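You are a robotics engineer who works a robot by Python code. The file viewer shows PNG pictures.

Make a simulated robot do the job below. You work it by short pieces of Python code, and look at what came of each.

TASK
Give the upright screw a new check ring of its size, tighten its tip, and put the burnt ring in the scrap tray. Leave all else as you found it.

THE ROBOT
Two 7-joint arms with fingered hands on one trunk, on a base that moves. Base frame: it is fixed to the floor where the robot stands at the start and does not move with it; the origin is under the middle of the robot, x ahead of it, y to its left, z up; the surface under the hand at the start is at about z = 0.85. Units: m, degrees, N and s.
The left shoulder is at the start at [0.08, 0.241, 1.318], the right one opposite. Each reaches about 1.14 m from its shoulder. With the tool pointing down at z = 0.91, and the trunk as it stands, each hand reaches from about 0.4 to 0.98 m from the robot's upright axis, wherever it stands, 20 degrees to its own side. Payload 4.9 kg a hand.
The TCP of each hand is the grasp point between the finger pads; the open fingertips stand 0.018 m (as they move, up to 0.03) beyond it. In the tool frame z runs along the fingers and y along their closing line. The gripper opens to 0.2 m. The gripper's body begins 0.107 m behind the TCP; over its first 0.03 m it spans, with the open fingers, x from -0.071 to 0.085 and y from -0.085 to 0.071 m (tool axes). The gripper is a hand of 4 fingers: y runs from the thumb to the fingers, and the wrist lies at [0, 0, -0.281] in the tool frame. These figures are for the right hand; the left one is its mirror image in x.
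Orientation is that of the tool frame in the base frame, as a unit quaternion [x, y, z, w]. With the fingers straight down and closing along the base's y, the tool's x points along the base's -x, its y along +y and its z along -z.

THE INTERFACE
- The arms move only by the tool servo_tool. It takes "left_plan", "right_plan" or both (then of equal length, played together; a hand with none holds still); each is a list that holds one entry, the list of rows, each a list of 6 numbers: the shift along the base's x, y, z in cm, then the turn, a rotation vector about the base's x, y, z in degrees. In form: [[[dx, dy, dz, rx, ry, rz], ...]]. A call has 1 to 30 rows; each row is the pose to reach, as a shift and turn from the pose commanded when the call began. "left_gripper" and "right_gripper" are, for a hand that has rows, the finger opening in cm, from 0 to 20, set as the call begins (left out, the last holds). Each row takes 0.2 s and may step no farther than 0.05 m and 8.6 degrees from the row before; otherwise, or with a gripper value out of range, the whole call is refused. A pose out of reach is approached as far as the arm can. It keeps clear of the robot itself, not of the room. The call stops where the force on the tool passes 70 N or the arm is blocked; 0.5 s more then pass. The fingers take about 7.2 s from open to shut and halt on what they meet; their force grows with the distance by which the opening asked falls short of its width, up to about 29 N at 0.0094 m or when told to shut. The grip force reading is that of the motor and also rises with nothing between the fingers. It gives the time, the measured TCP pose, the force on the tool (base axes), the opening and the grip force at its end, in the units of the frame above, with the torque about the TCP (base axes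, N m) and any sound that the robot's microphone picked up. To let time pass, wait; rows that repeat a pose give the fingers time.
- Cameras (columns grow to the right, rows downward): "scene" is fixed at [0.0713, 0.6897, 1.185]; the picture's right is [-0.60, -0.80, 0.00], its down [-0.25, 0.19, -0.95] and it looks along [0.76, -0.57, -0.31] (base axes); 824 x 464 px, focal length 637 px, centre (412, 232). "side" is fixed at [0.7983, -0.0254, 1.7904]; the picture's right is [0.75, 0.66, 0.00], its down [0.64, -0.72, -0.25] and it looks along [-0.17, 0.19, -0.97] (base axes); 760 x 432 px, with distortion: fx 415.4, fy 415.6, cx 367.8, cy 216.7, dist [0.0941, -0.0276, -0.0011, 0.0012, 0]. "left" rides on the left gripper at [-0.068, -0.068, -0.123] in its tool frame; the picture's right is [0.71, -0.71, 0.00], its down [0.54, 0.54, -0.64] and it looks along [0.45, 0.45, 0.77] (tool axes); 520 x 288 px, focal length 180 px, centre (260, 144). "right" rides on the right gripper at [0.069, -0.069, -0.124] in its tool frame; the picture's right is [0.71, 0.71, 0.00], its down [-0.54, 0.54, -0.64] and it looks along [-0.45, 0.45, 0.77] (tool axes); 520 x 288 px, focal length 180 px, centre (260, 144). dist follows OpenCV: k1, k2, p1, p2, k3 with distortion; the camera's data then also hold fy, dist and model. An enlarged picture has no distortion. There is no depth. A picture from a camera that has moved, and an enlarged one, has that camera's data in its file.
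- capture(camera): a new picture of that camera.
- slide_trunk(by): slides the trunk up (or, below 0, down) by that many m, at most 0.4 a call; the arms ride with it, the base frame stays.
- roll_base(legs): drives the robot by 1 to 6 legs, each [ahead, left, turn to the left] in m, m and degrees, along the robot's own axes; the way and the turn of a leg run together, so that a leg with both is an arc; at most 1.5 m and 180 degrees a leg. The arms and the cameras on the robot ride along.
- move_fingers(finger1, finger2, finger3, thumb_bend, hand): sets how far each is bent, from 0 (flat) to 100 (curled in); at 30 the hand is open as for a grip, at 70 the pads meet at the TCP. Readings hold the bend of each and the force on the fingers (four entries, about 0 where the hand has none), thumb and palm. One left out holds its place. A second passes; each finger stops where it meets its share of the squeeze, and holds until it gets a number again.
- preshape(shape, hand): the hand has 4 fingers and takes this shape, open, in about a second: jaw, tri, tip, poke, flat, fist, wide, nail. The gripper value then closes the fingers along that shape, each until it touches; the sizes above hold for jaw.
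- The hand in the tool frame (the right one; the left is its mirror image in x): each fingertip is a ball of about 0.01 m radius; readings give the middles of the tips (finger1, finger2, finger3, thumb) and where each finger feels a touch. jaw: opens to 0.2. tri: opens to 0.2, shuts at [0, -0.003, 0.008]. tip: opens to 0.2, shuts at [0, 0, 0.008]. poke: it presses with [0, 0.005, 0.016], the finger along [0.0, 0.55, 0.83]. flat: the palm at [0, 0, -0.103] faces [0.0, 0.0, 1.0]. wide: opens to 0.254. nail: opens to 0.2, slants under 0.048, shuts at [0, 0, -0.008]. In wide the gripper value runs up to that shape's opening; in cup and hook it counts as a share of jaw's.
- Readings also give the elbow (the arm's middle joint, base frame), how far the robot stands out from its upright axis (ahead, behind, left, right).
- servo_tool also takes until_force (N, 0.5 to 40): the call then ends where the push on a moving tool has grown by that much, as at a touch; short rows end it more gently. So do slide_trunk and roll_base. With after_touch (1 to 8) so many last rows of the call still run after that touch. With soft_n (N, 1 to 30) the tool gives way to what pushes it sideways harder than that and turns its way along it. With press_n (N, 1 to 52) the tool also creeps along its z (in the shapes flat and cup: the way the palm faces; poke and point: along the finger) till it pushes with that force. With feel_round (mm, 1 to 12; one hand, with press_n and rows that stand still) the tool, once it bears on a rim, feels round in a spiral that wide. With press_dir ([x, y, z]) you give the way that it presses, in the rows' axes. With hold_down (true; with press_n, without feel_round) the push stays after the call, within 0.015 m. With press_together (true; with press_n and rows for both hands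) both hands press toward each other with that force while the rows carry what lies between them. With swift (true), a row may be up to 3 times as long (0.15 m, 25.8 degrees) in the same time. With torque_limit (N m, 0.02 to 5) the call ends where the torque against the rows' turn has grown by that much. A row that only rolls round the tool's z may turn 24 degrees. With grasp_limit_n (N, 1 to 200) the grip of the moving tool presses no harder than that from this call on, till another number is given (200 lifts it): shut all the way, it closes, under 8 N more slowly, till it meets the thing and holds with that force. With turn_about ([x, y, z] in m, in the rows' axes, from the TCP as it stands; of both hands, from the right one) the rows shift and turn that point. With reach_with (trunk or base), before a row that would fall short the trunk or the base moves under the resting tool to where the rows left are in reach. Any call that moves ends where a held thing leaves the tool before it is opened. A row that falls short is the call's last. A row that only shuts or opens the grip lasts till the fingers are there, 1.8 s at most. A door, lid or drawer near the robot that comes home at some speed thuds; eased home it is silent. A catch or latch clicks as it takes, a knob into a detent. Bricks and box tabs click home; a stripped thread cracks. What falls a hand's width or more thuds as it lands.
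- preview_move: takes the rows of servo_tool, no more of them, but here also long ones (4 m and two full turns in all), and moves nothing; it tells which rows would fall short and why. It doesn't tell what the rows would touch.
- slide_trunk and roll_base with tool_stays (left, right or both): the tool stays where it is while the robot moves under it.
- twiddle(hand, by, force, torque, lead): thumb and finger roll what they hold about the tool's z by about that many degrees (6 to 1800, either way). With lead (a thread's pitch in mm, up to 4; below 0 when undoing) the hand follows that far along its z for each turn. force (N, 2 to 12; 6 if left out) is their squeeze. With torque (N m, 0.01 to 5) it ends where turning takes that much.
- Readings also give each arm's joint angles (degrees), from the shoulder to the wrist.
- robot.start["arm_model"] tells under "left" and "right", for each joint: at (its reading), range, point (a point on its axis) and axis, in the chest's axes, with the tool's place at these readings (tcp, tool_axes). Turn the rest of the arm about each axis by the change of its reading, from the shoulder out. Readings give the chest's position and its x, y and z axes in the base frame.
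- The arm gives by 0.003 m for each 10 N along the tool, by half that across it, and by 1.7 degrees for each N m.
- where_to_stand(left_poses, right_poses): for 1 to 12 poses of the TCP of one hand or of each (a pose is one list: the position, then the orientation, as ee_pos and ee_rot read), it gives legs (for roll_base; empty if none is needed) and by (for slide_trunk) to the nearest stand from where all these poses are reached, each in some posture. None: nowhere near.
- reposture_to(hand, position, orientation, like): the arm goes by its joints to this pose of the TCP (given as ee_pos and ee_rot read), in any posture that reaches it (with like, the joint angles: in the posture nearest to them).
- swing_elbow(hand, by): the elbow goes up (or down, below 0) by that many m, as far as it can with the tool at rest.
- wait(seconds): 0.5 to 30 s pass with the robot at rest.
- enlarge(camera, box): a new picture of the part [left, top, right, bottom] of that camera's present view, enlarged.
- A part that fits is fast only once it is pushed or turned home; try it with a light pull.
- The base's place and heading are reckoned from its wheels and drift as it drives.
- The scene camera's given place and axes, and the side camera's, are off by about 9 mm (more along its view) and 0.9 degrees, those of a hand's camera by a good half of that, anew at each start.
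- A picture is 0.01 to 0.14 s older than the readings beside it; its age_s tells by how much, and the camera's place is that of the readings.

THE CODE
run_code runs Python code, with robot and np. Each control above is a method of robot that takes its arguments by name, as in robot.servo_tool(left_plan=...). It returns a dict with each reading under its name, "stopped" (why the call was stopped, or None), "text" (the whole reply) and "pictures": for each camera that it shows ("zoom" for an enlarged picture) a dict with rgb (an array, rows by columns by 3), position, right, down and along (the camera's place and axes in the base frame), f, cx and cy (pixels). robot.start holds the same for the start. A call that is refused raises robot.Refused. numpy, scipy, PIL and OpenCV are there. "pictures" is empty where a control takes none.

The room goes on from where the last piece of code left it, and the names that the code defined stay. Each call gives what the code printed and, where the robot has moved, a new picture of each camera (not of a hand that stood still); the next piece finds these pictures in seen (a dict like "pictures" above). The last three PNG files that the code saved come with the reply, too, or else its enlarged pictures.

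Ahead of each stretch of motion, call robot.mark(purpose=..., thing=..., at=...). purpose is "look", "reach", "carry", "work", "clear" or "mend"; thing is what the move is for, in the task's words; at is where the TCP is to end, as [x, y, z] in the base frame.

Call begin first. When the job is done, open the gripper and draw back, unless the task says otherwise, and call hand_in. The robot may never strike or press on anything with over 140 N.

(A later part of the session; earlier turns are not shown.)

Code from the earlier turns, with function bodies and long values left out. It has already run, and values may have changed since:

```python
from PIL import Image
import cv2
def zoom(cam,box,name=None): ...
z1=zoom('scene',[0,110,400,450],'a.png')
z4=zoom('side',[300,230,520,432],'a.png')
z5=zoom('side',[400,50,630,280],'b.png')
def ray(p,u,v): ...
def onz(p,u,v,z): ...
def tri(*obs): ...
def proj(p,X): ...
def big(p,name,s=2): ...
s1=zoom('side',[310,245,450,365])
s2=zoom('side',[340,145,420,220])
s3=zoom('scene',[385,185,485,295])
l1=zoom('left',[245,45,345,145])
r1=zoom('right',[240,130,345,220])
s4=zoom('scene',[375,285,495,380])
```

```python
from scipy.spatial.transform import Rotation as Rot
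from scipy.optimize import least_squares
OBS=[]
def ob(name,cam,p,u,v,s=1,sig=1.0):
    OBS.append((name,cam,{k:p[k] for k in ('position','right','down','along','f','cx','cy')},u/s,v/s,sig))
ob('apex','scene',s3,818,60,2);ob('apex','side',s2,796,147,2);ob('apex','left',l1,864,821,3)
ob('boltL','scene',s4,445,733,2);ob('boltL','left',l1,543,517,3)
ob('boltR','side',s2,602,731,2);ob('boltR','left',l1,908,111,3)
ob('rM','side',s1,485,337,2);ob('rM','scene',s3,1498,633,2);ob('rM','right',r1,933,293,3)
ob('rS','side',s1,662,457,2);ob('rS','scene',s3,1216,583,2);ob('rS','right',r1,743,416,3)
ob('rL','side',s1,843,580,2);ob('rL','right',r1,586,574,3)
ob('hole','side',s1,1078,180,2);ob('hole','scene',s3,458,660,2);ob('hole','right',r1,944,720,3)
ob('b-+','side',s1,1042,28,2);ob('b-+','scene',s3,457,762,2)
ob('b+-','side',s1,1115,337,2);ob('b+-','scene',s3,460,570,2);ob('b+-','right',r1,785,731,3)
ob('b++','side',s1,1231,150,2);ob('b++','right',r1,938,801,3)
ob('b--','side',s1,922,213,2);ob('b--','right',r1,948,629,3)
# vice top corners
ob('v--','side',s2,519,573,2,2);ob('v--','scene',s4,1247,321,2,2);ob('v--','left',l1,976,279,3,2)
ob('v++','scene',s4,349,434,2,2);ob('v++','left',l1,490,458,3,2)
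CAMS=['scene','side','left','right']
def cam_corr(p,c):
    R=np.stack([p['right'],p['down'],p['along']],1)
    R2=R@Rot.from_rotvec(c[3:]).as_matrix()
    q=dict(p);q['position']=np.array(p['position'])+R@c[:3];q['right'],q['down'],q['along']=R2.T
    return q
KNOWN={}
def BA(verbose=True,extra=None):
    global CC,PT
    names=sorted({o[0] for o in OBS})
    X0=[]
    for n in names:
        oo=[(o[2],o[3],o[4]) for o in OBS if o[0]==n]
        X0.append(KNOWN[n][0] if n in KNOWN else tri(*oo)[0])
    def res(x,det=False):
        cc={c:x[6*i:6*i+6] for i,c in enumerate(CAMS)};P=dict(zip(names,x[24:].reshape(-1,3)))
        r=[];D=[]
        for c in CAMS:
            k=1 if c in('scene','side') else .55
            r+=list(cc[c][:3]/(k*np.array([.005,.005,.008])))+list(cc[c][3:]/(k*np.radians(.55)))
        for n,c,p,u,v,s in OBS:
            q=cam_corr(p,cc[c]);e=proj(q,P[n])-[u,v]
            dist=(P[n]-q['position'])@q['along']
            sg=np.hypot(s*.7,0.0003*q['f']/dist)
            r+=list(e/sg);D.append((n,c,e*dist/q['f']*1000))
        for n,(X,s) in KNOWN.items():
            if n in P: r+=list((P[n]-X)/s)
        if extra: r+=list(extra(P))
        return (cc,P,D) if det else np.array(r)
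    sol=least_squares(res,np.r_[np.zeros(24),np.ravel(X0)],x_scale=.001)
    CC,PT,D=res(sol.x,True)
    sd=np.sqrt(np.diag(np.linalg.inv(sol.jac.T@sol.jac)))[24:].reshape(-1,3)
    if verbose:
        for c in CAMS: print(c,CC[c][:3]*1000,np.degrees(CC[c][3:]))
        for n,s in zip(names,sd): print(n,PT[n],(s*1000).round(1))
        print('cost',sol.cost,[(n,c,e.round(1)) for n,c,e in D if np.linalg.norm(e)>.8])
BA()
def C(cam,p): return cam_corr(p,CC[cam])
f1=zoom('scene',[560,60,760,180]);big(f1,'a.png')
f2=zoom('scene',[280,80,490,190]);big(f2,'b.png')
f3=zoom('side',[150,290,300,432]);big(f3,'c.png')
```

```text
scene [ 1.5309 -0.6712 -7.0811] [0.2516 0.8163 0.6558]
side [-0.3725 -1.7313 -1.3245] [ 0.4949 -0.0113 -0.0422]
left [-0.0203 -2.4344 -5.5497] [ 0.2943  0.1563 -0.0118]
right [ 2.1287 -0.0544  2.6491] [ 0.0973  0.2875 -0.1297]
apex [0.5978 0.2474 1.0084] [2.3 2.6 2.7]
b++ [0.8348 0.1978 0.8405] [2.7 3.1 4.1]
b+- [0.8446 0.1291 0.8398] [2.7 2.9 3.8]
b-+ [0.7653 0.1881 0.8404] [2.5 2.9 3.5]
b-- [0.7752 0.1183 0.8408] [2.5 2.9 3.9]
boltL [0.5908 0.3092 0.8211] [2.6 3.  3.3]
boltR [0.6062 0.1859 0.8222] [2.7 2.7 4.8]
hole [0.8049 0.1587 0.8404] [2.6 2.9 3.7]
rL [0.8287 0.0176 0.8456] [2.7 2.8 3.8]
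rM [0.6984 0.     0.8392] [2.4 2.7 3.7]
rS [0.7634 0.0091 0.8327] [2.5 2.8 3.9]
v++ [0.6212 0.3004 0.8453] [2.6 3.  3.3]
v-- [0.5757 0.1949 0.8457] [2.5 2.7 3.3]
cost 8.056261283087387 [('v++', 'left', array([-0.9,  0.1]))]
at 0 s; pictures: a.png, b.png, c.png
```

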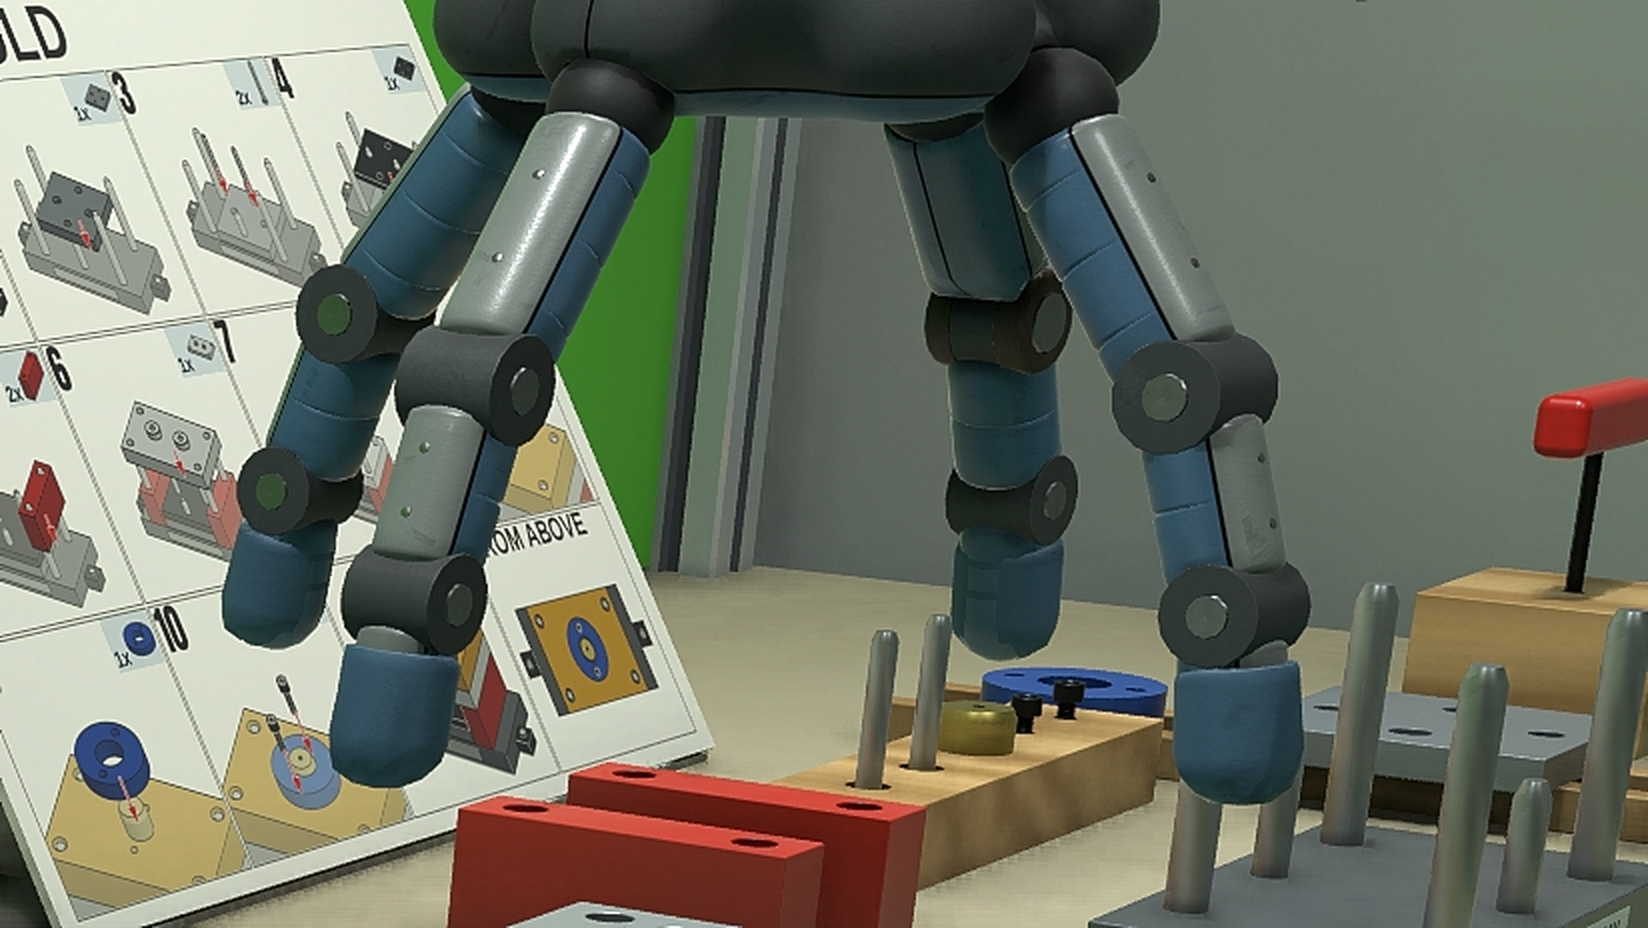

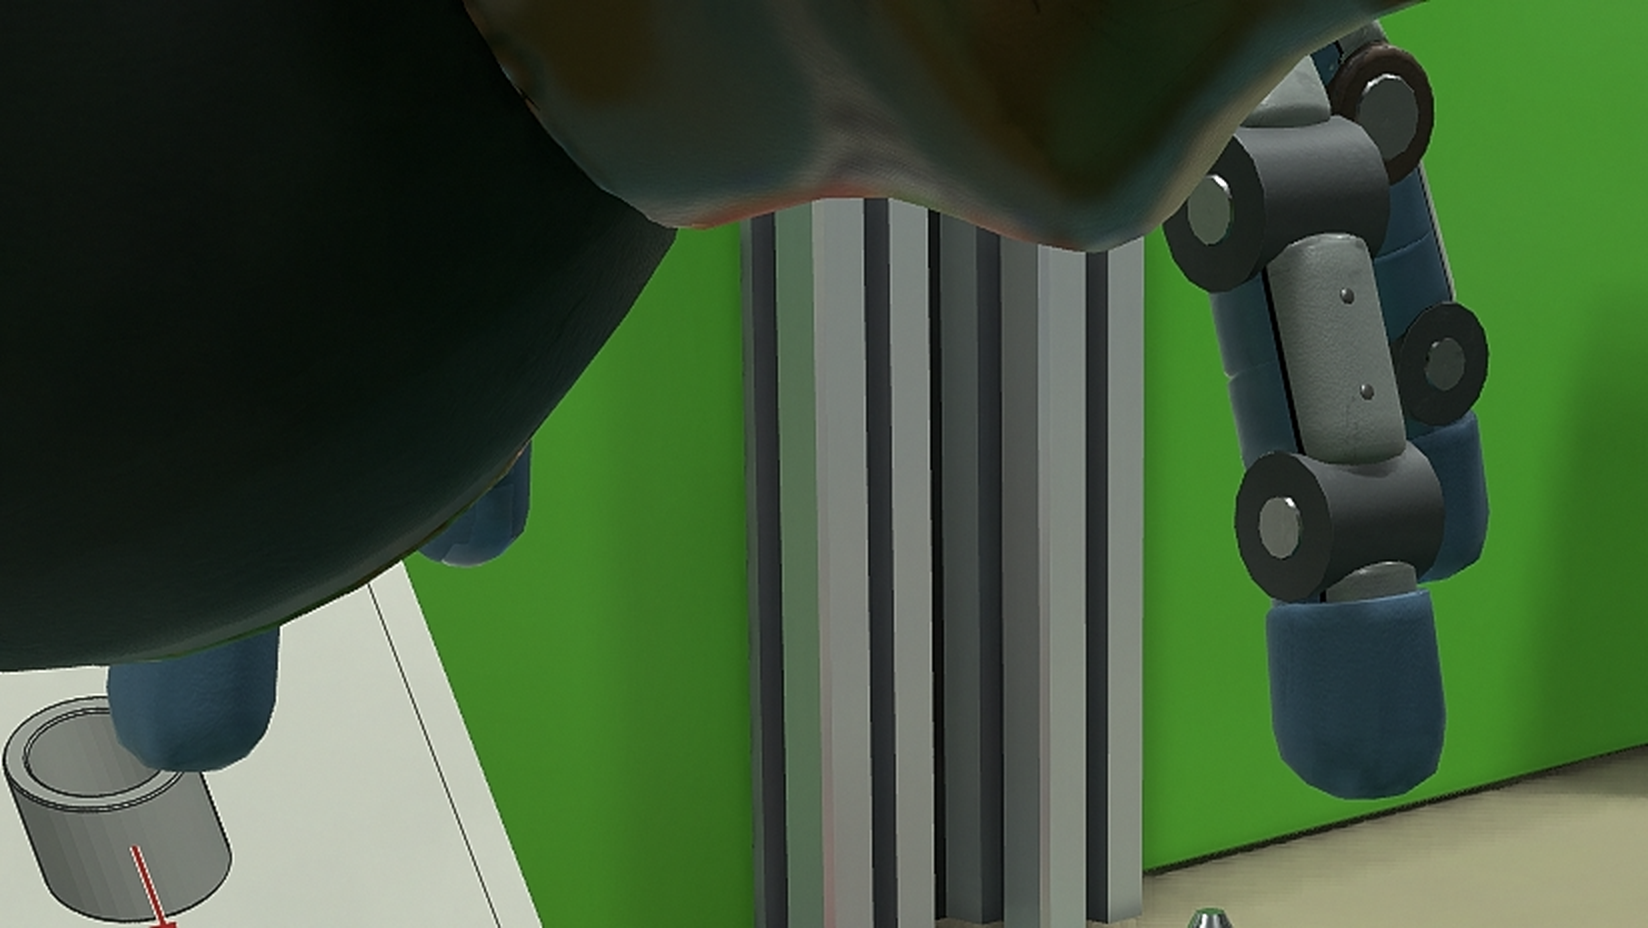

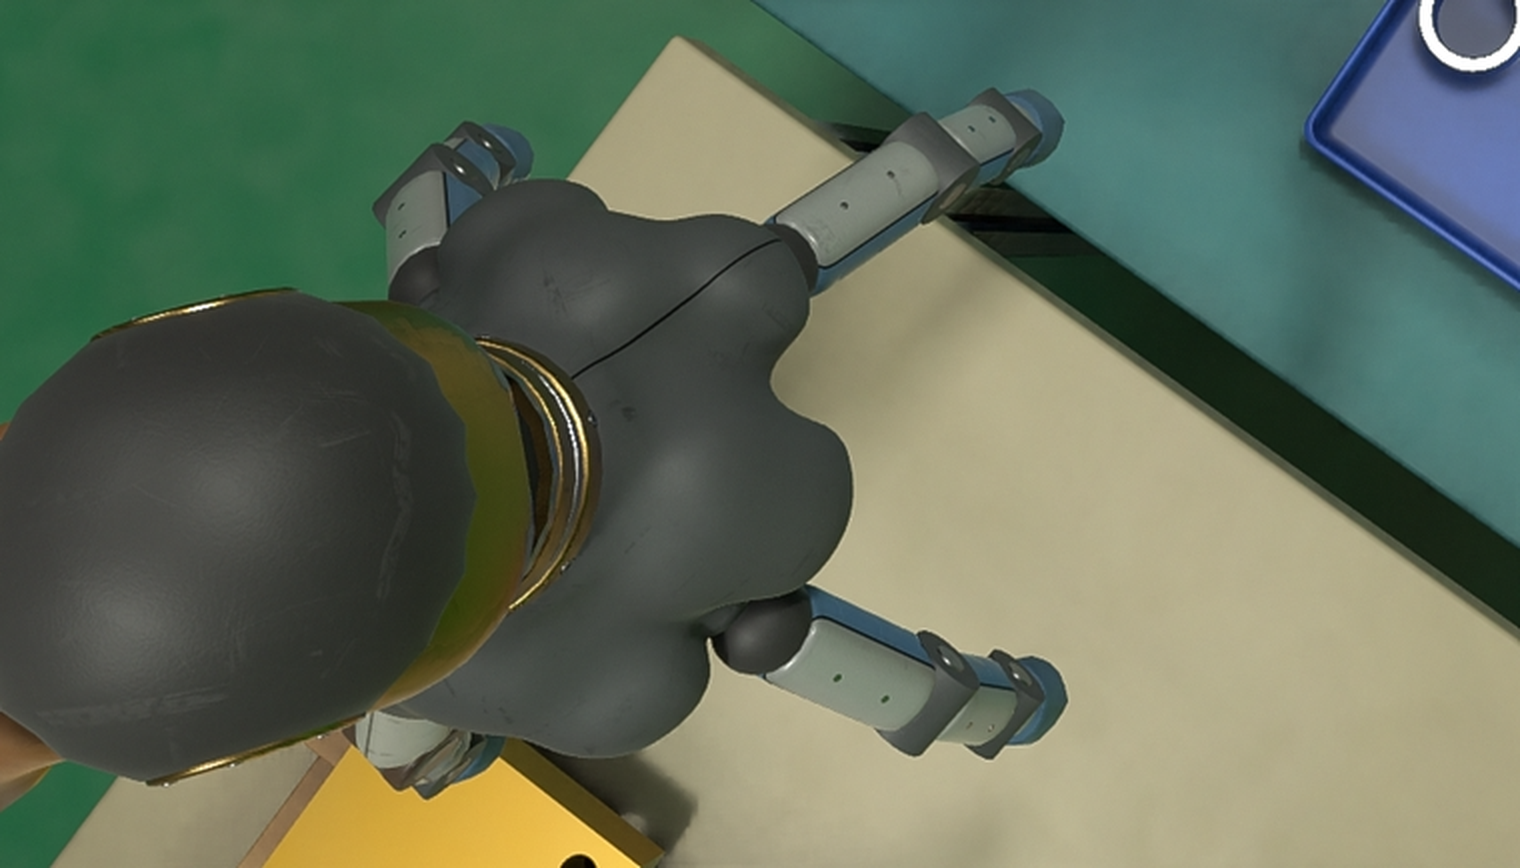

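```python
def tips(st,h):
    R=Rot.from_quat(st[h+'_ee_rot']);return np.array(st[h+'_ee_pos'])+R.apply(st[h+'_fingertips'])
S=robot.start
TR=tips(S,'right');TL=tips(S,'left')
print([ (proj(C('scene',f1),t)*2).round() for t in TR])
print([ (proj(C('scene',f2),t)*2).round() for t in TL])
print([ (proj(C('side',f3),t)*2).round() for t in TR])
l2=zoom('left',[160,150,360,250]);big(l2,'a.png',3)
r2=zoom('right',[160,150,360,250]);big(r2,'b.png',3)
print([ (proj(C('left',l2),t)*3).round() for t in TL]);print([ (proj(l2,t)*3).round() for t in TL])
print([ (proj(C('right',r2),t)*3).round() for t in TR]);print([ (proj(r2,t)*3).round() for t in TR])
l3=zoom('left',[0,0,520,288]);big(l3,'c.png',3)
print([ (proj(C('left',l3),t)*3).round() for t in TL]);print([ (proj(l3,t)*3).round() for t in TL])
```

```text
[array([1220.,  704.]), array([390., 688.]), array([278., 562.]), array([995., 567.])]
[array([480., 470.]), array([217., 657.]), array([1357.,  679.]), array([1415.,  480.])]
[array([498., 158.]), array([1021.,  127.]), array([1022.,  691.]), array([466., 732.])]
[array([-119., -824.]), array([287., 321.]), array([1288.,  321.]), array([1713., -809.])]
[array([-161., -903.]), array([279., 305.]), array([1305.,  306.]), array([1767., -890.])]
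[array([1710., -847.]), array([1270.,  327.]), array([248., 324.]), array([-232., -857.])]
[array([1723., -836.]), array([1286.,  319.]), array([277., 318.]), array([-175., -836.])]
[array([434., 117.]), array([590., 557.]), array([975., 557.]), array([1139.,  123.])]
[array([418.,  87.]), array([587., 551.]), array([982., 551.]), array([1160.,   91.])]
at 0 s; pictures: a.png, b.png, c.png
```

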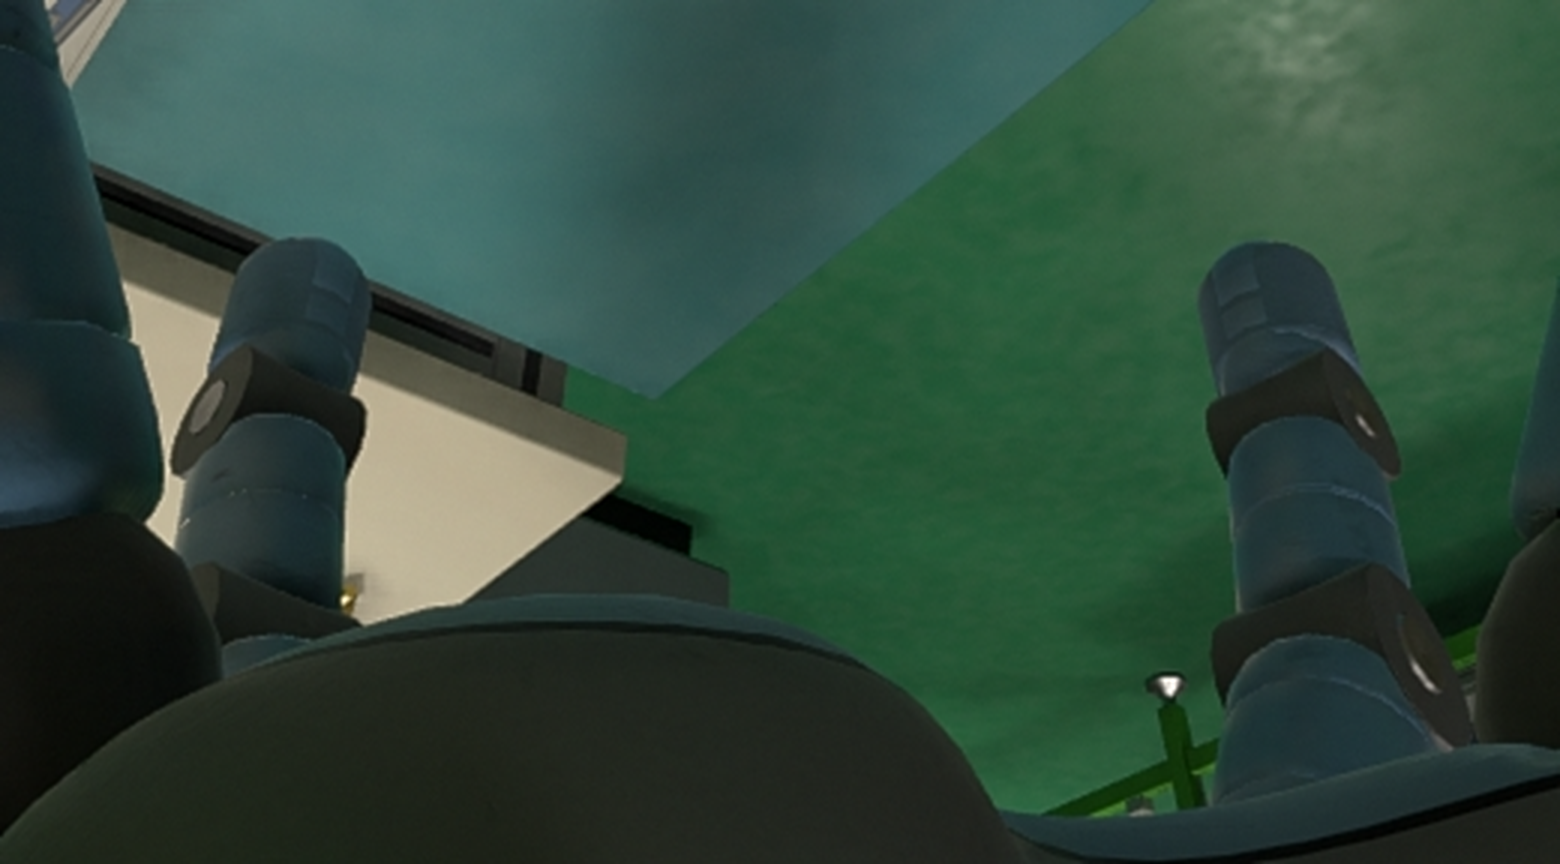

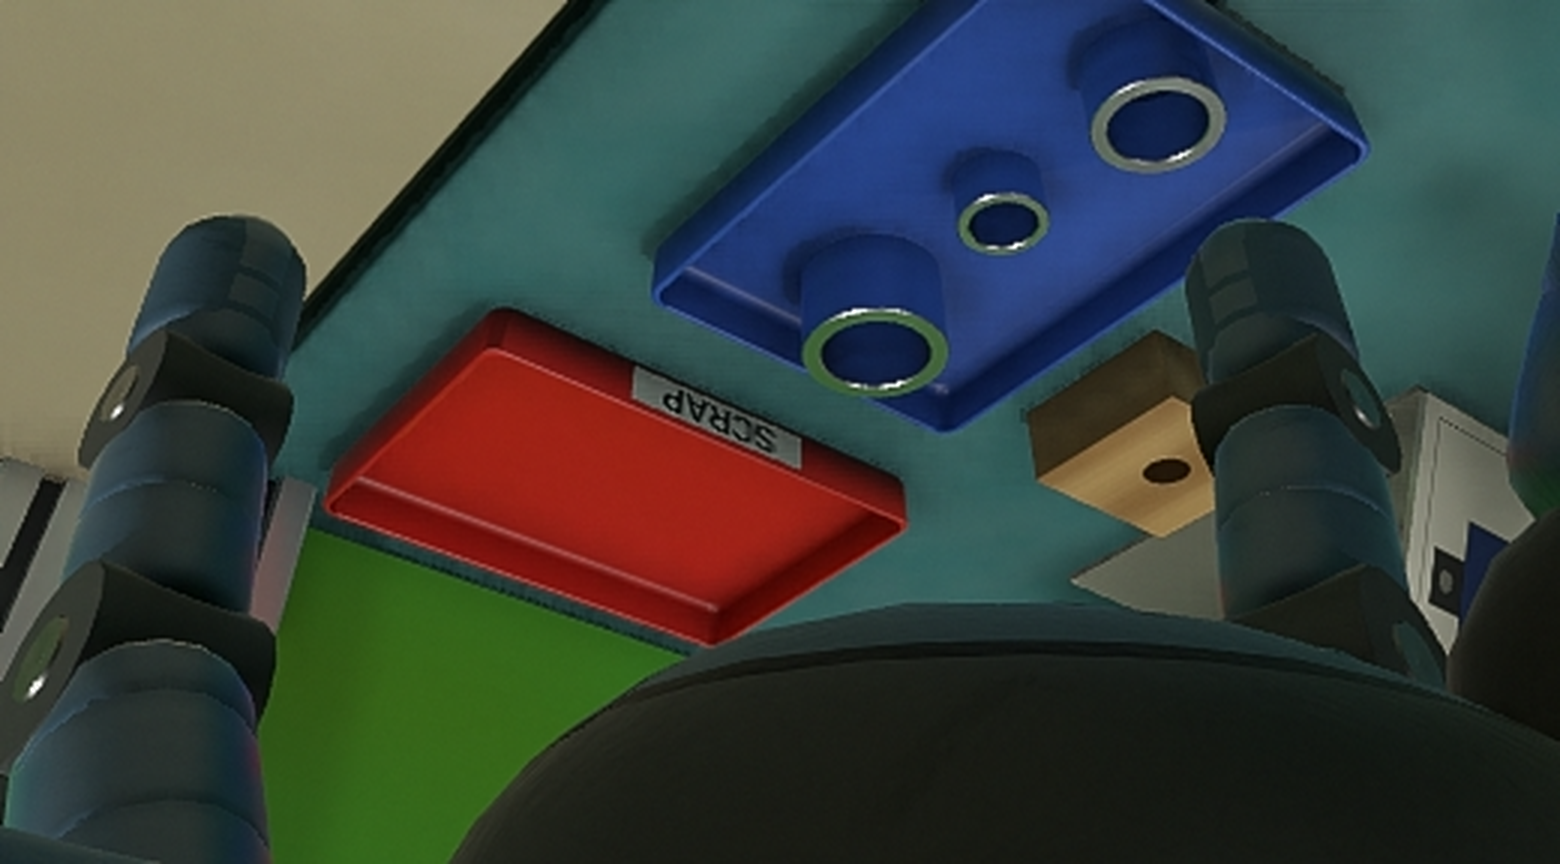

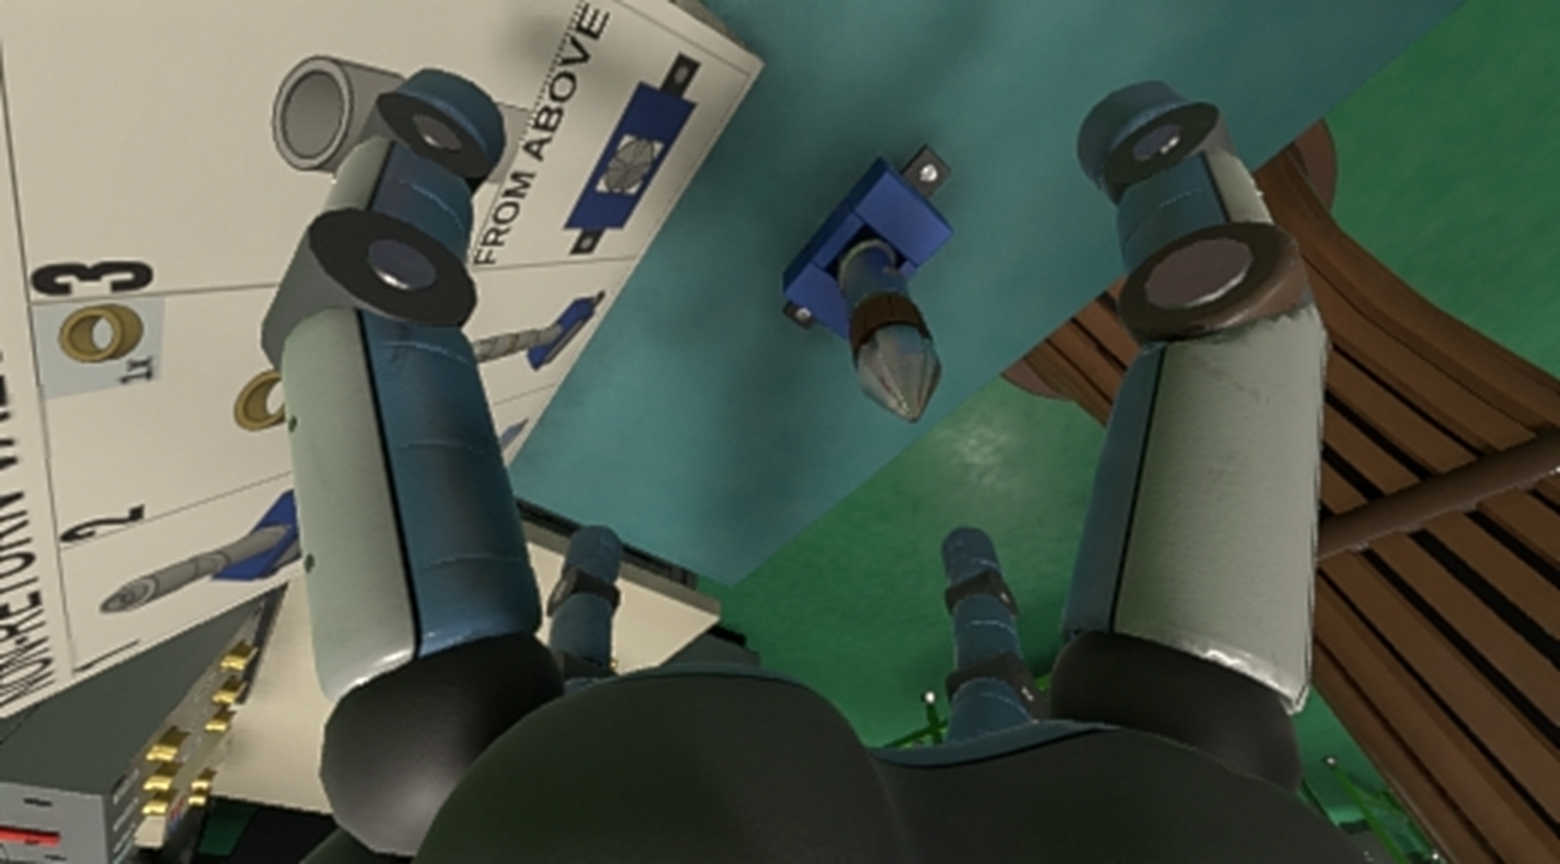

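```python
for i in range(4): KNOWN['R%d'%i]=(TR[i],.0012);KNOWN['L%d'%i]=(TL[i],.0012)
for n,u,v in [('R0',1238,747),('R1',387,733),('R2',273,602),('R3',1005,613)]: ob(n,'scene',f1,u,v,2,3)
for n,u,v in [('L2',1357,720),('L1',192,697),('L0',470,508),('L3',1425,520)]: ob(n,'scene',f2,u,v,2,4)
for n,u,v in [('R0',498,160),('R1',1024,127),('R2',1026,698)]: ob(n,'side',f3,u,v,2,3)
for n,u,v in [('L1',305,303),('L2',1265,305)]: ob(n,'left',l2,u,v,3,3)
for n,u,v in [('L0',442,122),('L3',1137,140)]: ob(n,'left',l3,u,v,3,4)
for n,u,v in [('R1',1255,287),('R2',232,284)]: ob(n,'right',r2,u,v,3,3)
def extra(P):
    return [(P['boltL'][2]-P['boltR'][2])/.0003]+[(P[k][2]-P['hole'][2])/.0003 for k in('b++','b+-','b-+','b--')]+list(((P['boltL']+P['boltR'])/2-P['apex'])[:2]/.0004)
BA(extra=extra)
cs1=C('side',s1)
for n,a,b,c,d in [('rM',419,551,436,534),('rS',612,712,625,699),('rL',760,927,780,906)]:
    dist=(PT[n]-cs1['position'])@cs1['along'];k=dist/cs1['f']/2
    print(n,'OD',(b-a)*k,'ID',(d-c)*k)
print('hole',(1108-1048)*((PT['hole']-cs1['position'])@cs1['along'])/cs1['f']/2)
cs3=C('scene',s3)
ax=PT['apex'].copy()
def oncyl(p,u,v,c,r):
    o,d=ray(p,u,v);a=d[:2]@d[:2];e=o[:2]-c[:2];b=e@d[:2];cc=e@e-r*r
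    D=b*b-a*cc
    return o+d*((-b-np.sqrt(max(D,0)))/a)
k=((ax-[0,0,.06]-cs3['position'])@cs3['along'])/cs3['f']/2
print('ring OD',(963-667)*k,'tip',(958-673)*k,'seat',(947-678)*k)
for n,v,r in [('cone base',338,.019),('head bottom',450,.019),('ring top',478,.02),('ring bottom',660,.02),('seat bottom',712,.0185),('collar bottom',864,.0185)]:
    print(n,oncyl(cs3,815/2,v/2,ax,r))
print('block bottom',oncyl(cs3,457/2,920/2,PT['b-+'],0))
print('rS bottom',oncyl(cs3,1214/2,703/2,PT['rS'],.015))
cz4=C('side',z4);cz5=C('side',z5)
print('scrap',[onz(cz4,u,v,.835) for u,v in [(472,177),(592,255),(492,436),(369,349)]])
print('rings tray',[onz(cs1,u/2,v/2,.835) for u,v in [(537,103),(1070,462),(824,855),(282,475)]])
print('sheet',[onz(cz5,u,v,.815) for u,v in [(191,336),(354,87),(324,421)]])
```

```text
scene [ 0.5942 -2.4422  2.6765] [0.6645 0.9891 0.5605]
side [ 0.3686 -0.8244 -0.1055] [ 0.5417 -0.0722  0.0877]
left [ -0.3204  -2.1005 -10.9815] [0.0237 0.3577 0.0307]
right [4.0971 5.2839 2.5702] [-0.0972  0.1669 -0.1178]
L0 [0.7752 0.2572 1.0501] [1.  0.9 0.9]
L1 [0.6651 0.3681 1.0503] [0.9 0.9 0.8]
L2 [0.5554 0.258  1.0506] [1.  0.9 0.8]
L3 [0.6637 0.1477 1.0511] [0.9 0.9 0.8]
R0 [ 0.528  -0.2258  1.0071] [0.8 0.9 0.8]
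R1 [ 0.6383 -0.1168  1.0069] [0.7 0.8 0.7]
R2 [ 0.7481 -0.2265  1.0068] [0.8 0.9 0.8]
R3 [ 0.6382 -0.3363  1.0073] [1.  1.1 0.9]
apex [0.5997 0.2451 1.0142] [0.9 0.8 0.7]
b++ [0.8341 0.1949 0.8496] [1.1 1.1 1.1]
b+- [0.8435 0.1268 0.8495] [1.  0.9 1. ]
b-+ [0.7653 0.1854 0.8495] [1.  0.9 1. ]
b-- [0.7751 0.1165 0.8496] [0.9 0.9 1.1]
boltL [0.5922 0.3061 0.8296] [1.  0.9 1. ]
boltR [0.6075 0.184  0.8296] [1.  0.8 1.1]
hole [0.8045 0.1562 0.8496] [1.  0.9 1. ]
rL [0.8276 0.0168 0.8551] [0.9 1.  1.3]
rM [ 0.699  -0.0005  0.8489] [0.8 0.8 0.9]
rS [0.7631 0.0083 0.8428] [0.8 0.8 1. ]
v++ [0.6224 0.2972 0.8534] [1.2 1.1 1.1]
v-- [0.5777 0.1929 0.854 ] [1.  0.9 1. ]
cost 20.607580766523498 [('L1', 'scene', array([0.9, 0.3])), ('L1', 'left', array([-1.4,  0.4])), ('L0', 'left', array([1. , 0.4])), ('L3', 'left', array([-1.9, -1.4]))]
rM OD 0.04036031271416423 ID 0.0299644745908189
rS OD 0.03046126240641791 ID 0.022541334180749252
rL OD 0.04969242949115086 ID 0.037492491711886275
hole 0.01857482075883454
ring OD 0.03990367014873695 tip 0.038420763487804155 seat 0.03626380834462918
cone base [0.5853 0.2574 0.9817]
head bottom [0.5852 0.2573 0.9664]
ring top [0.5844 0.258  0.9629]
ring bottom [0.5843 0.2578 0.9375]
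seat bottom [0.5855 0.2568 0.9296]
collar bottom [0.5854 0.2567 0.9078]
block bottom [0.7654 0.1856 0.8202]
rS bottom [0.7522 0.0186 0.8242]
scrap [array([0.9096, 0.129 , 0.835 ]), array([1.0468, 0.1485, 0.835 ]), array([ 1.0736, -0.0473,  0.835 ]), array([ 0.9361, -0.0657,  0.835 ])]
rings tray [array([0.6606, 0.0647, 0.835 ]), array([0.8578, 0.0904, 0.835 ]), array([ 0.8755, -0.0462,  0.835 ]), array([ 0.679 , -0.0724,  0.835 ])]
sheet [array([0.7204, 0.221 , 0.815 ]), array([0.6629, 0.6407, 0.815 ]), array([0.9115, 0.2464, 0.815 ])]
at 0 s; pictures: none, as the robot has not moved
```

```python
cz1=C('scene',z1);cr1=C('right',r1);cr2=C('right',r2)
print('tray corner',tri((cs1,540/2,112/2),(cs3,1383/2,813/2),(cr1,1190/3,326/3)))
print('scrap corners',tri((cz4,473,180),(cr2,904/3,523/3)),tri((cz4,589,256),(cr2,712/3,645/3)),tri((cz4,372,348),(cr2,493/3,350/3)))
a=onz(cz5,191,336,.82);b=onz(cz5,354,87,.82);c=onz(cz5,324,421,.82);print(a,b,c)
u=(b-a)/np.linalg.norm(b-a)
for P,px in ((a,(360,360)),(b,(560,23))):
    o,d=ray(cz5,*px);print('top',o+d*((P-o)@u)/(d@u))
cS=C('side',zoom('side',[0,0,760,432]))
print('table',[onz(cS,*p,.82) for p in [(226,288),(410,42),(213,296)]])
def Q(yaw): return (Rot.from_euler('z',yaw,degrees=True)*Rot.from_quat([0,1,0,0])).as_quat()
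def pose(p,yaw): return [float(x) for x in list(p)+list(Q(yaw))]
w=robot.where_to_stand(left_poses=[pose([.6,.245,.98],52),pose([.6,.245,1.05],52),pose([.56,.5,1.05],52)],
  right_poses=[pose([.6,.245,.955],-40),pose([.6,.245,1.0],-40),pose([.985,.03,.845],7),pose([.985,.03,.93],7),pose([.699,0,.845],7)])
print(w)
```

```text
tray corner (array([0.6641, 0.0632, 0.8406]), [0.00045516196521619504, 0.0010973477981815647, 0.0008561684599130459])
scrap corners (array([0.9113, 0.1267, 0.8404]), [0.0002903522977358935, 0.00029035229773572145]) (array([1.0439, 0.1444, 0.841 ]), [0.00041262591547424964, 0.00041262591547409065]) (array([ 0.9375, -0.0635,  0.8393]), [0.0006485334117462606, 0.0006485334117462367])
[0.7208 0.2197 0.82  ] [0.6636 0.6373 0.82  ] [0.911 0.245 0.82 ]
top [0.872  0.2404 1.0757]
top [0.8142 0.6579 1.0814]
table [array([ 0.4775, -0.1754,  0.82  ]), array([0.3713, 0.5926, 0.82  ]), array([ 0.4686, -0.207 ,  0.82  ])]
{'stopped': None, 'text': 'legs: [[0.225, 0.075, 0.0], [0.0, 0.0, 15.0]]\nby: 0.0', 'legs': [[0.225, 0.075, 0.0], [0.0, 0.0, 15.0]], 'by': 0.0, 'pictures': {}}
at 0 s; pictures: scene, side, 023_zoom.png
```

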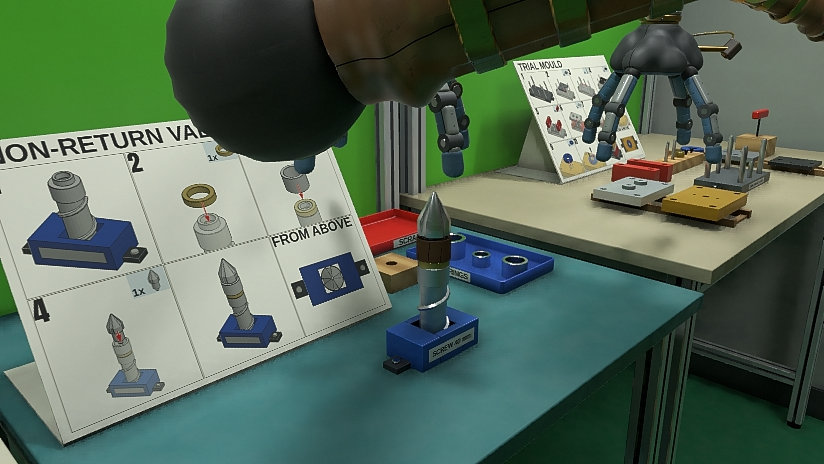

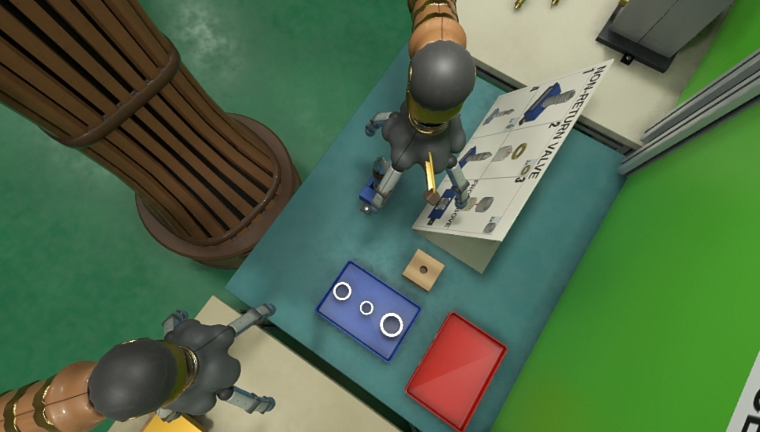

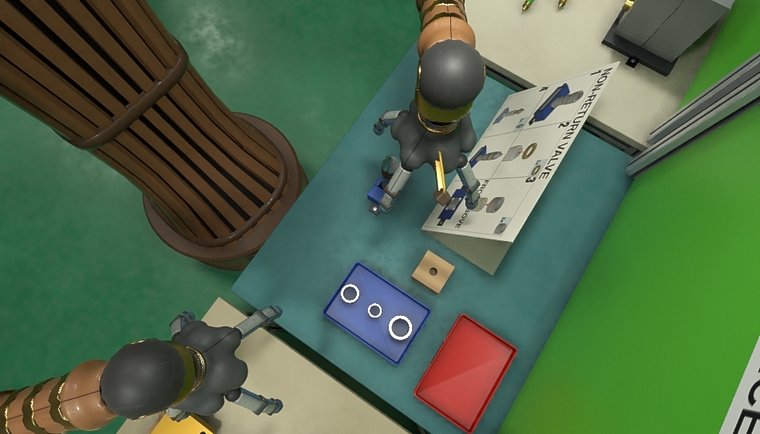

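```python
def show(r,hs=('left','right')):
    print('stopped:',r['stopped'],'t',r.get('time_s'))
    for h in hs:
        if h+'_ee_pos' not in r: continue
        R=Rot.from_quat(r[h+'_ee_rot'])*Rot.from_quat([0,1,0,0]).inv()
        print(h,r[h+'_ee_pos'],'zyx',R.as_euler('zyx',degrees=True).round(2),'F',r[h+'_force'],'T',r[h+'_torque'],'w',r[h+'_grip_width'],r[h+'_grip_force'],'ff',r[h+'_finger forces'],'\n  q',r[h+'_joint angles'],'el',r[h+'_elbow'],'\n  tips',r[h+'_fingertips'])
    ex=[k for k in r if k not in S and k not in('text',)]
    for k in ex: print(k,r[k])
    print('|',r['text'].split('time_s')[0][:400])
robot.mark(purpose='reach',thing='tip of the upright screw',at=[0.6654,0.2577,1.0587])
r=robot.roll_base(legs=[[0.07,0,15]],tool_stays='both')
print(r['text'])
```

```text
time_s: 2.8
left_ee_pos: [0.6685, 0.2547, 1.0594]
left_ee_rot: [0.001, 1.0, 0.0, 0.0]
left_force: [0.2, -0.7, 0.2]
left_torque: [0.0, 0.01, -0.02]
left_grip_width: 0.2
left_grip_force: 0.0
left_shape: jaw
left_bend: [30.0, 30.0, 30.0, 30.0]
left_finger forces: [0.0, 0.0, 0.0, 0.1, 0.0, 0.0]
left_fingertips: [[-0.1096, -0.0002, 0.0083], [0.0, 0.11, 0.0082], [0.11, 0.0, 0.0084], [0.0004, -0.1091, 0.0078]]
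left_joint angles: [31.3, 70.4, -69.6, 107.5, 75.6, -114.3, 144.6]
left_elbow: [0.4131, 0.5395, 1.1815]
right_ee_pos: [0.6382, -0.2314, 1.0152]
right_ee_rot: [0.002, 1.0, 0.0, 0.001]
right_force: [-0.1, 0.1, -0.1]
right_torque: [0.01, 0.0, 0.0]
right_grip_width: 0.1997
right_grip_force: 0.0
right_shape: jaw
right_bend: [30.0, 30.0, 30.0, 30.0]
right_finger forces: [0.1, 0.0, 0.0, 0.0, 0.1, 0.0]
right_fingertips: [[0.1097, 0.0006, 0.0082], [0.0009, 0.109, 0.008], [-0.1087, 0.0003, 0.0083], [-0.0007, -0.1097, 0.0072]]
right_joint angles: [78.5, 65.8, -79.5, 132.2, 77.6, -113.3, -26.4]
right_elbow: [0.4252, -0.5549, 1.1399]
trunk travel left (down, up): [-0.336, 0.504]
robot x, y, heading: [0.0696, 0.0103, 14.7]
stands out: [0.76, 0.3, 0.513, 0.73]
chest position: [0.0764, 0.0082, 1.3177]
chest axes: [[0.9676, 0.2525, -0.0038], [-0.2525, 0.9676, 0.0012], [0.004, -0.0002, 1.0]]
at 3 s; pictures: scene, right, left, side
```

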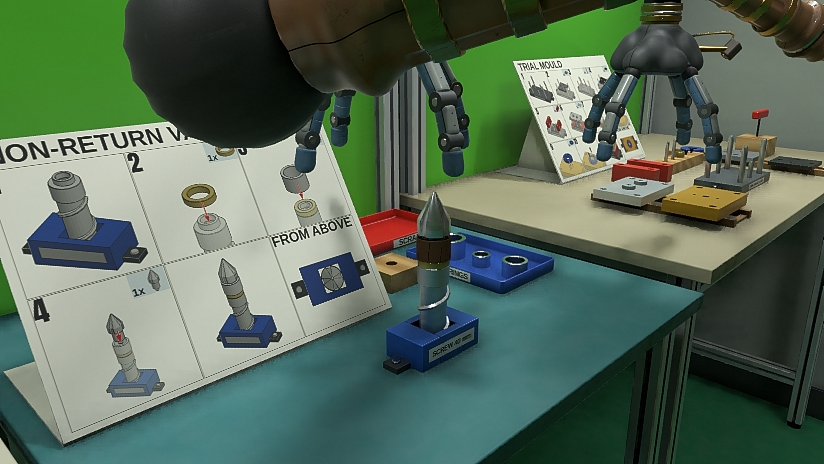

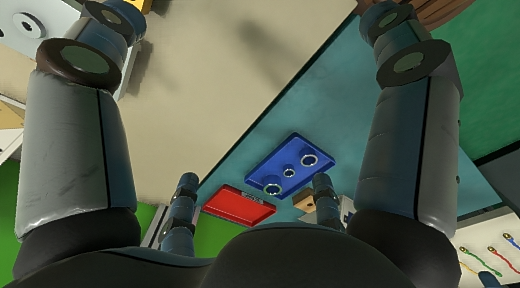

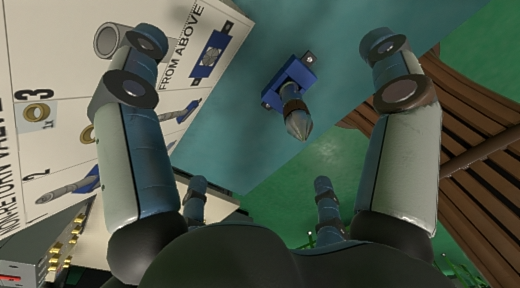

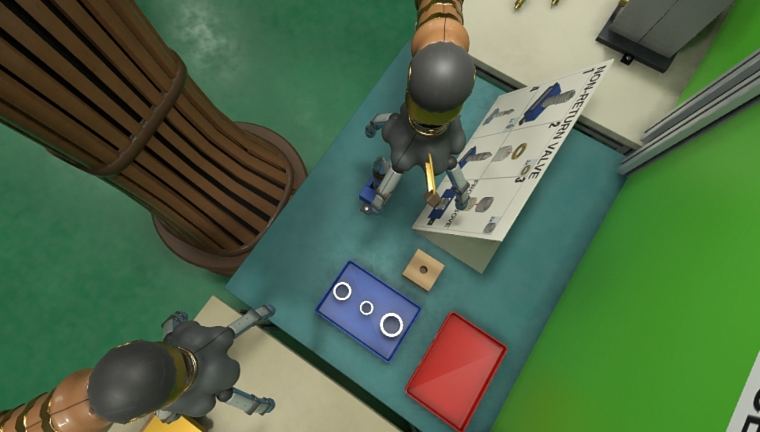

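```python
ST=r
def match(p0,p1,u,v,w=14,s=25,guess=None):
    g0=cv2.cvtColor(p0['rgb'],cv2.COLOR_RGB2GRAY).astype(np.float32);g1=cv2.cvtColor(p1['rgb'],cv2.COLOR_RGB2GRAY).astype(np.float32)
    gu,gv=guess if guess is not None else (u,v)
    t=cv2.getRectSubPix(g0,(2*w+1,2*w+1),(float(u),float(v)));a=cv2.getRectSubPix(g1,(2*(w+s)+1,2*(w+s)+1),(float(gu),float(gv)))
    m=cv2.matchTemplate(a,t,cv2.TM_CCOEFF_NORMED);j,i=np.unravel_index(m.argmax(),m.shape)
    def sp(a,b,c): return .5*(a-c)/(a-2*b+c)
    return gu+i-s+sp(*m[j,i-1:i+2]),gv+j-s+sp(*m[j-1:j+2,i]),m.max()
l1b=zoom('left',[245,45,345,145]);r1b=zoom('right',[240,130,345,220]);f1b=zoom('scene',[560,60,760,180]);f2b=zoom('scene',[280,80,490,190]);f3b=zoom('side',[150,290,300,432])
TR2=tips(r,'right');TL2=tips(r,'left')
M=[]
for n,u,v in [('apex',864,821),('boltL',543,517),('boltR',908,111)]: M.append(('h','left',n,l1,l1b,np.array(match(l1,l1b,u/3,v/3)[:2])-[u/3,v/3]))
for n,u,v in [('rM',933,293),('rL',586,574),('hole',944,720)]: M.append(('h','right',n,r1,r1b,np.array(match(r1,r1b,u/3,v/3,w=30 if n!='hole' else 12)[:2])-[u/3,v/3]))
for i,u,v in [(0,1238,747),(1,387,733),(2,273,602)]: M.append(('f','scene',(TR[i],TR2[i]),f1,f1b,np.array(match(f1,f1b,u/2,v/2-40,w=25)[:2])-[u/2,v/2-40]))
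M.append(('f','scene',(TL[2],TL2[2]),f2,f2b,np.array(match(f2,f2b,1357/2,720/2,w=45)[:2])-[1357/2,720/2]))
for i,u,v in [(0,498,160),(1,1024,127),(2,1026,698)]: M.append(('f','side',(TR[i],TR2[i]),f3,f3b,np.array(match(f3,f3b,u/2,v/2,w=22)[:2])-[u/2,v/2]))
print([m[-1].round(1) for m in M])
def W(X,d=None):
    d=DR if d is None else d
    c=np.array([.65,.1,0]);return Rot.from_euler('z',d[3]).apply(np.array(X)-c)+c+d[:3]
def Wi(X,d=None):
    d=DR if d is None else d
    c=np.array([.65,.1,0]);return Rot.from_euler('z',-d[3]).apply(np.array(X)-c-d[:3])+c
def rs(d):
    o=[]
    for k,cam,n,p0,p1,dp in M:
        a,b=C(cam,p0),C(cam,p1)
        if k=='h': e=proj(b,W(PT[n],d))-proj(a,PT[n])-dp;X=PT[n]
        else: e=proj(b,Wi(n[1],d))-proj(a,n[0])-dp;X=n[0]
        o+=list(e*((X-a['position'])@a['along'])/a['f']*1000)
    return np.array(o)
sol=least_squares(rs,np.zeros(4),x_scale=.001);DR=sol.x;print(DR,sol.fun.round(1))
AX=W(PT['apex']);RM=W(PT['rM']);print(AX,RM)
def CW(cam,p):
    q=C(cam,p)
    if cam in('scene','side'):
        q['position']=W(q['position']);Rz=Rot.from_euler('z',DR[3])
        for k in('right','down','along'): q[k]=Rz.apply(q[k])
    return q
print(f2b['position'],f2['position'])
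rows=[[(AX[0]-.6685)*100,(AX[1]-.2547)*100,-.5,0,0,-150],[(AX[0]-.6685)*100,(AX[1]-.2547)*100,-7.5,0,0,-308]]
print(robot.preview_move(left_plan=[rows])['text'])
Image.fromarray(f2b['rgb']).save('a.png')
```

```text
[array([-1.7,  4.2]), array([0.2, 3.2]), array([-0.3,  4.9]), array([2., 0.]), array([ 1.5, -0.5]), array([ 1. , -0.6]), array([0.2, 0.2]), array([ 1. , -0.9]), array([ 0.3, -0.1]), array([ 1.2, -1.7]), array([-1.3,  4.2]), array([-1.1,  3.4]), array([-0.7,  3.8])]
[ 0.0008 -0.0033 -0.     -0.0061] [-0.2  0.8 -0.3  1.2 -0.5  1.6 -0.9 -0.2 -1.2 -0.2 -1.2  0.1 -0.1 -0.3
  0.1  0.2 -0.2 -0.4 -1.2 -0.2 -0.1  0.  -0.1 -0.1  0.2 -0.2]
[0.6014 0.2421 1.0142] [ 0.6991 -0.0041  0.8489]
[0.0713 0.6897 1.185 ] [0.0713 0.6897 1.185 ]
every row is in reach
left fingertips at the last pose, as now bent (base frame): [[0.669, 0.329, 0.978], [0.515, 0.31, 0.977], [0.533, 0.156, 0.977], [0.688, 0.174, 0.977]]
at 3 s; pictures: scene, side, a.png
```

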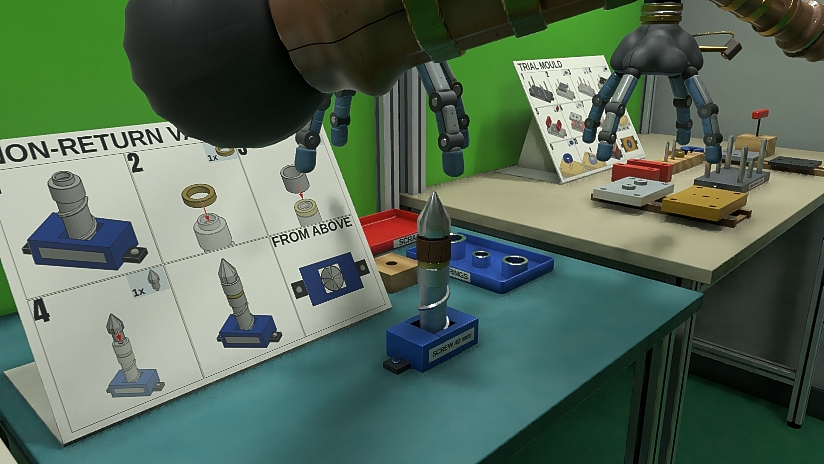

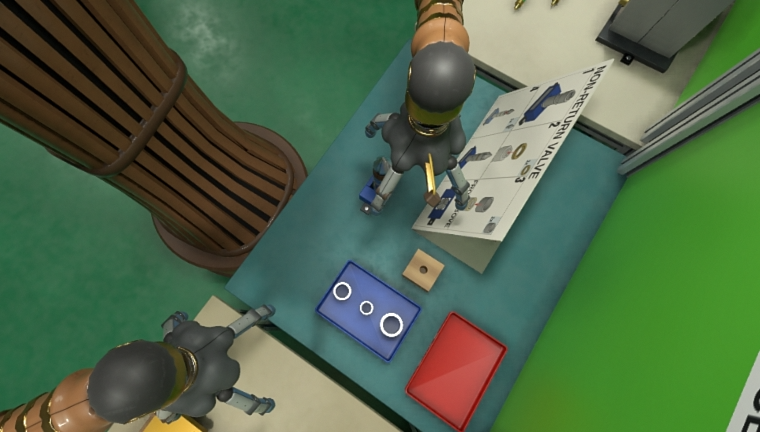

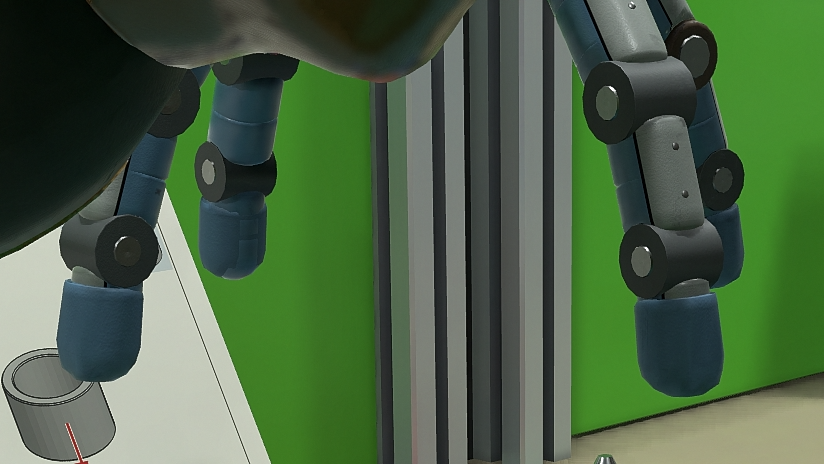

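```python
R0=Rot.from_quat([0,1,0,0])
def pos(h): return np.array(ST[h+'_ee_pos'])
def go(quiet=False,**kw):
    global ST
    hs=[h for h in('left','right') if h+'_plan' in kw]
    for h in hs: kw[h+'_plan']=[[[float(x) for x in row] for row in kw[h+'_plan']]]
    r=robot.servo_tool(**kw);ST={**ST,**r}
    if not quiet: show(r,hs)
    return r
def ease(t): return t*t*(3-2*t)
robot.mark(purpose='reach',thing='tip of the upright screw',at=[float(AX[0]),float(AX[1]),0.981])
d=(np.array([AX[0],AX[1],1.015])-pos('left'))*100
rows=[]
for i in range(1,31):
    t=i/30;a=ease(min(1,t/.65));b=ease(max(0,(t-.5)/.5))
    rows.append([d[0]*a,d[1]*a,d[2]*b,0,0,-8.5*i])
r=go(left_plan=rows,left_gripper=6)
l4=zoom('left',[160,40,360,200]);big(l4,'a.png',3)
s5=zoom('scene',[370,140,500,290]);big(s5,'b.png',2)
print(proj(CW('left',l4),AX)*3,[ (proj(CW('left',l4),t)*3).round() for t in tips(ST,'left')])
print(proj(CW('scene',s5),AX)*2,[ (proj(CW('scene',s5),t)*2).round() for t in tips(ST,'left')])
```

```text
stopped: None t 9.9
left [0.6018, 0.2432, 1.0171] zyx [104.86   0.09   0.07] F [1.1, 0.2, -0.4] T [-0.04, 0.0, 0.02] w 0.0588 0.0 ff [0.1, 0.0, 0.0, 0.0, 0.0, 0.1] 
  q [39.1, 84.2, -88.6, 118.8, 85.4, -94.1, -100.4] el [0.3839, 0.5976, 1.2734] 
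  tips [[-0.0392, 0.0001, 0.008], [0.0008, 0.04, 0.0079], [0.0388, 0.0006, 0.0081], [-0.0002, -0.04, 0.0078]]
left joints allow a turn about the tool's z of [70.0, -270.0]
| 
[780.406  541.9816] [array([606., 382.]), array([639., 635.]), array([916., 631.]), array([955., 379.])]
[819.6757 322.0446] [array([683., 396.]), array([1005.,  382.]), array([935., 309.]), array([636., 318.])]
at 10 s; pictures: scene, left, side, a.png, b.png
```

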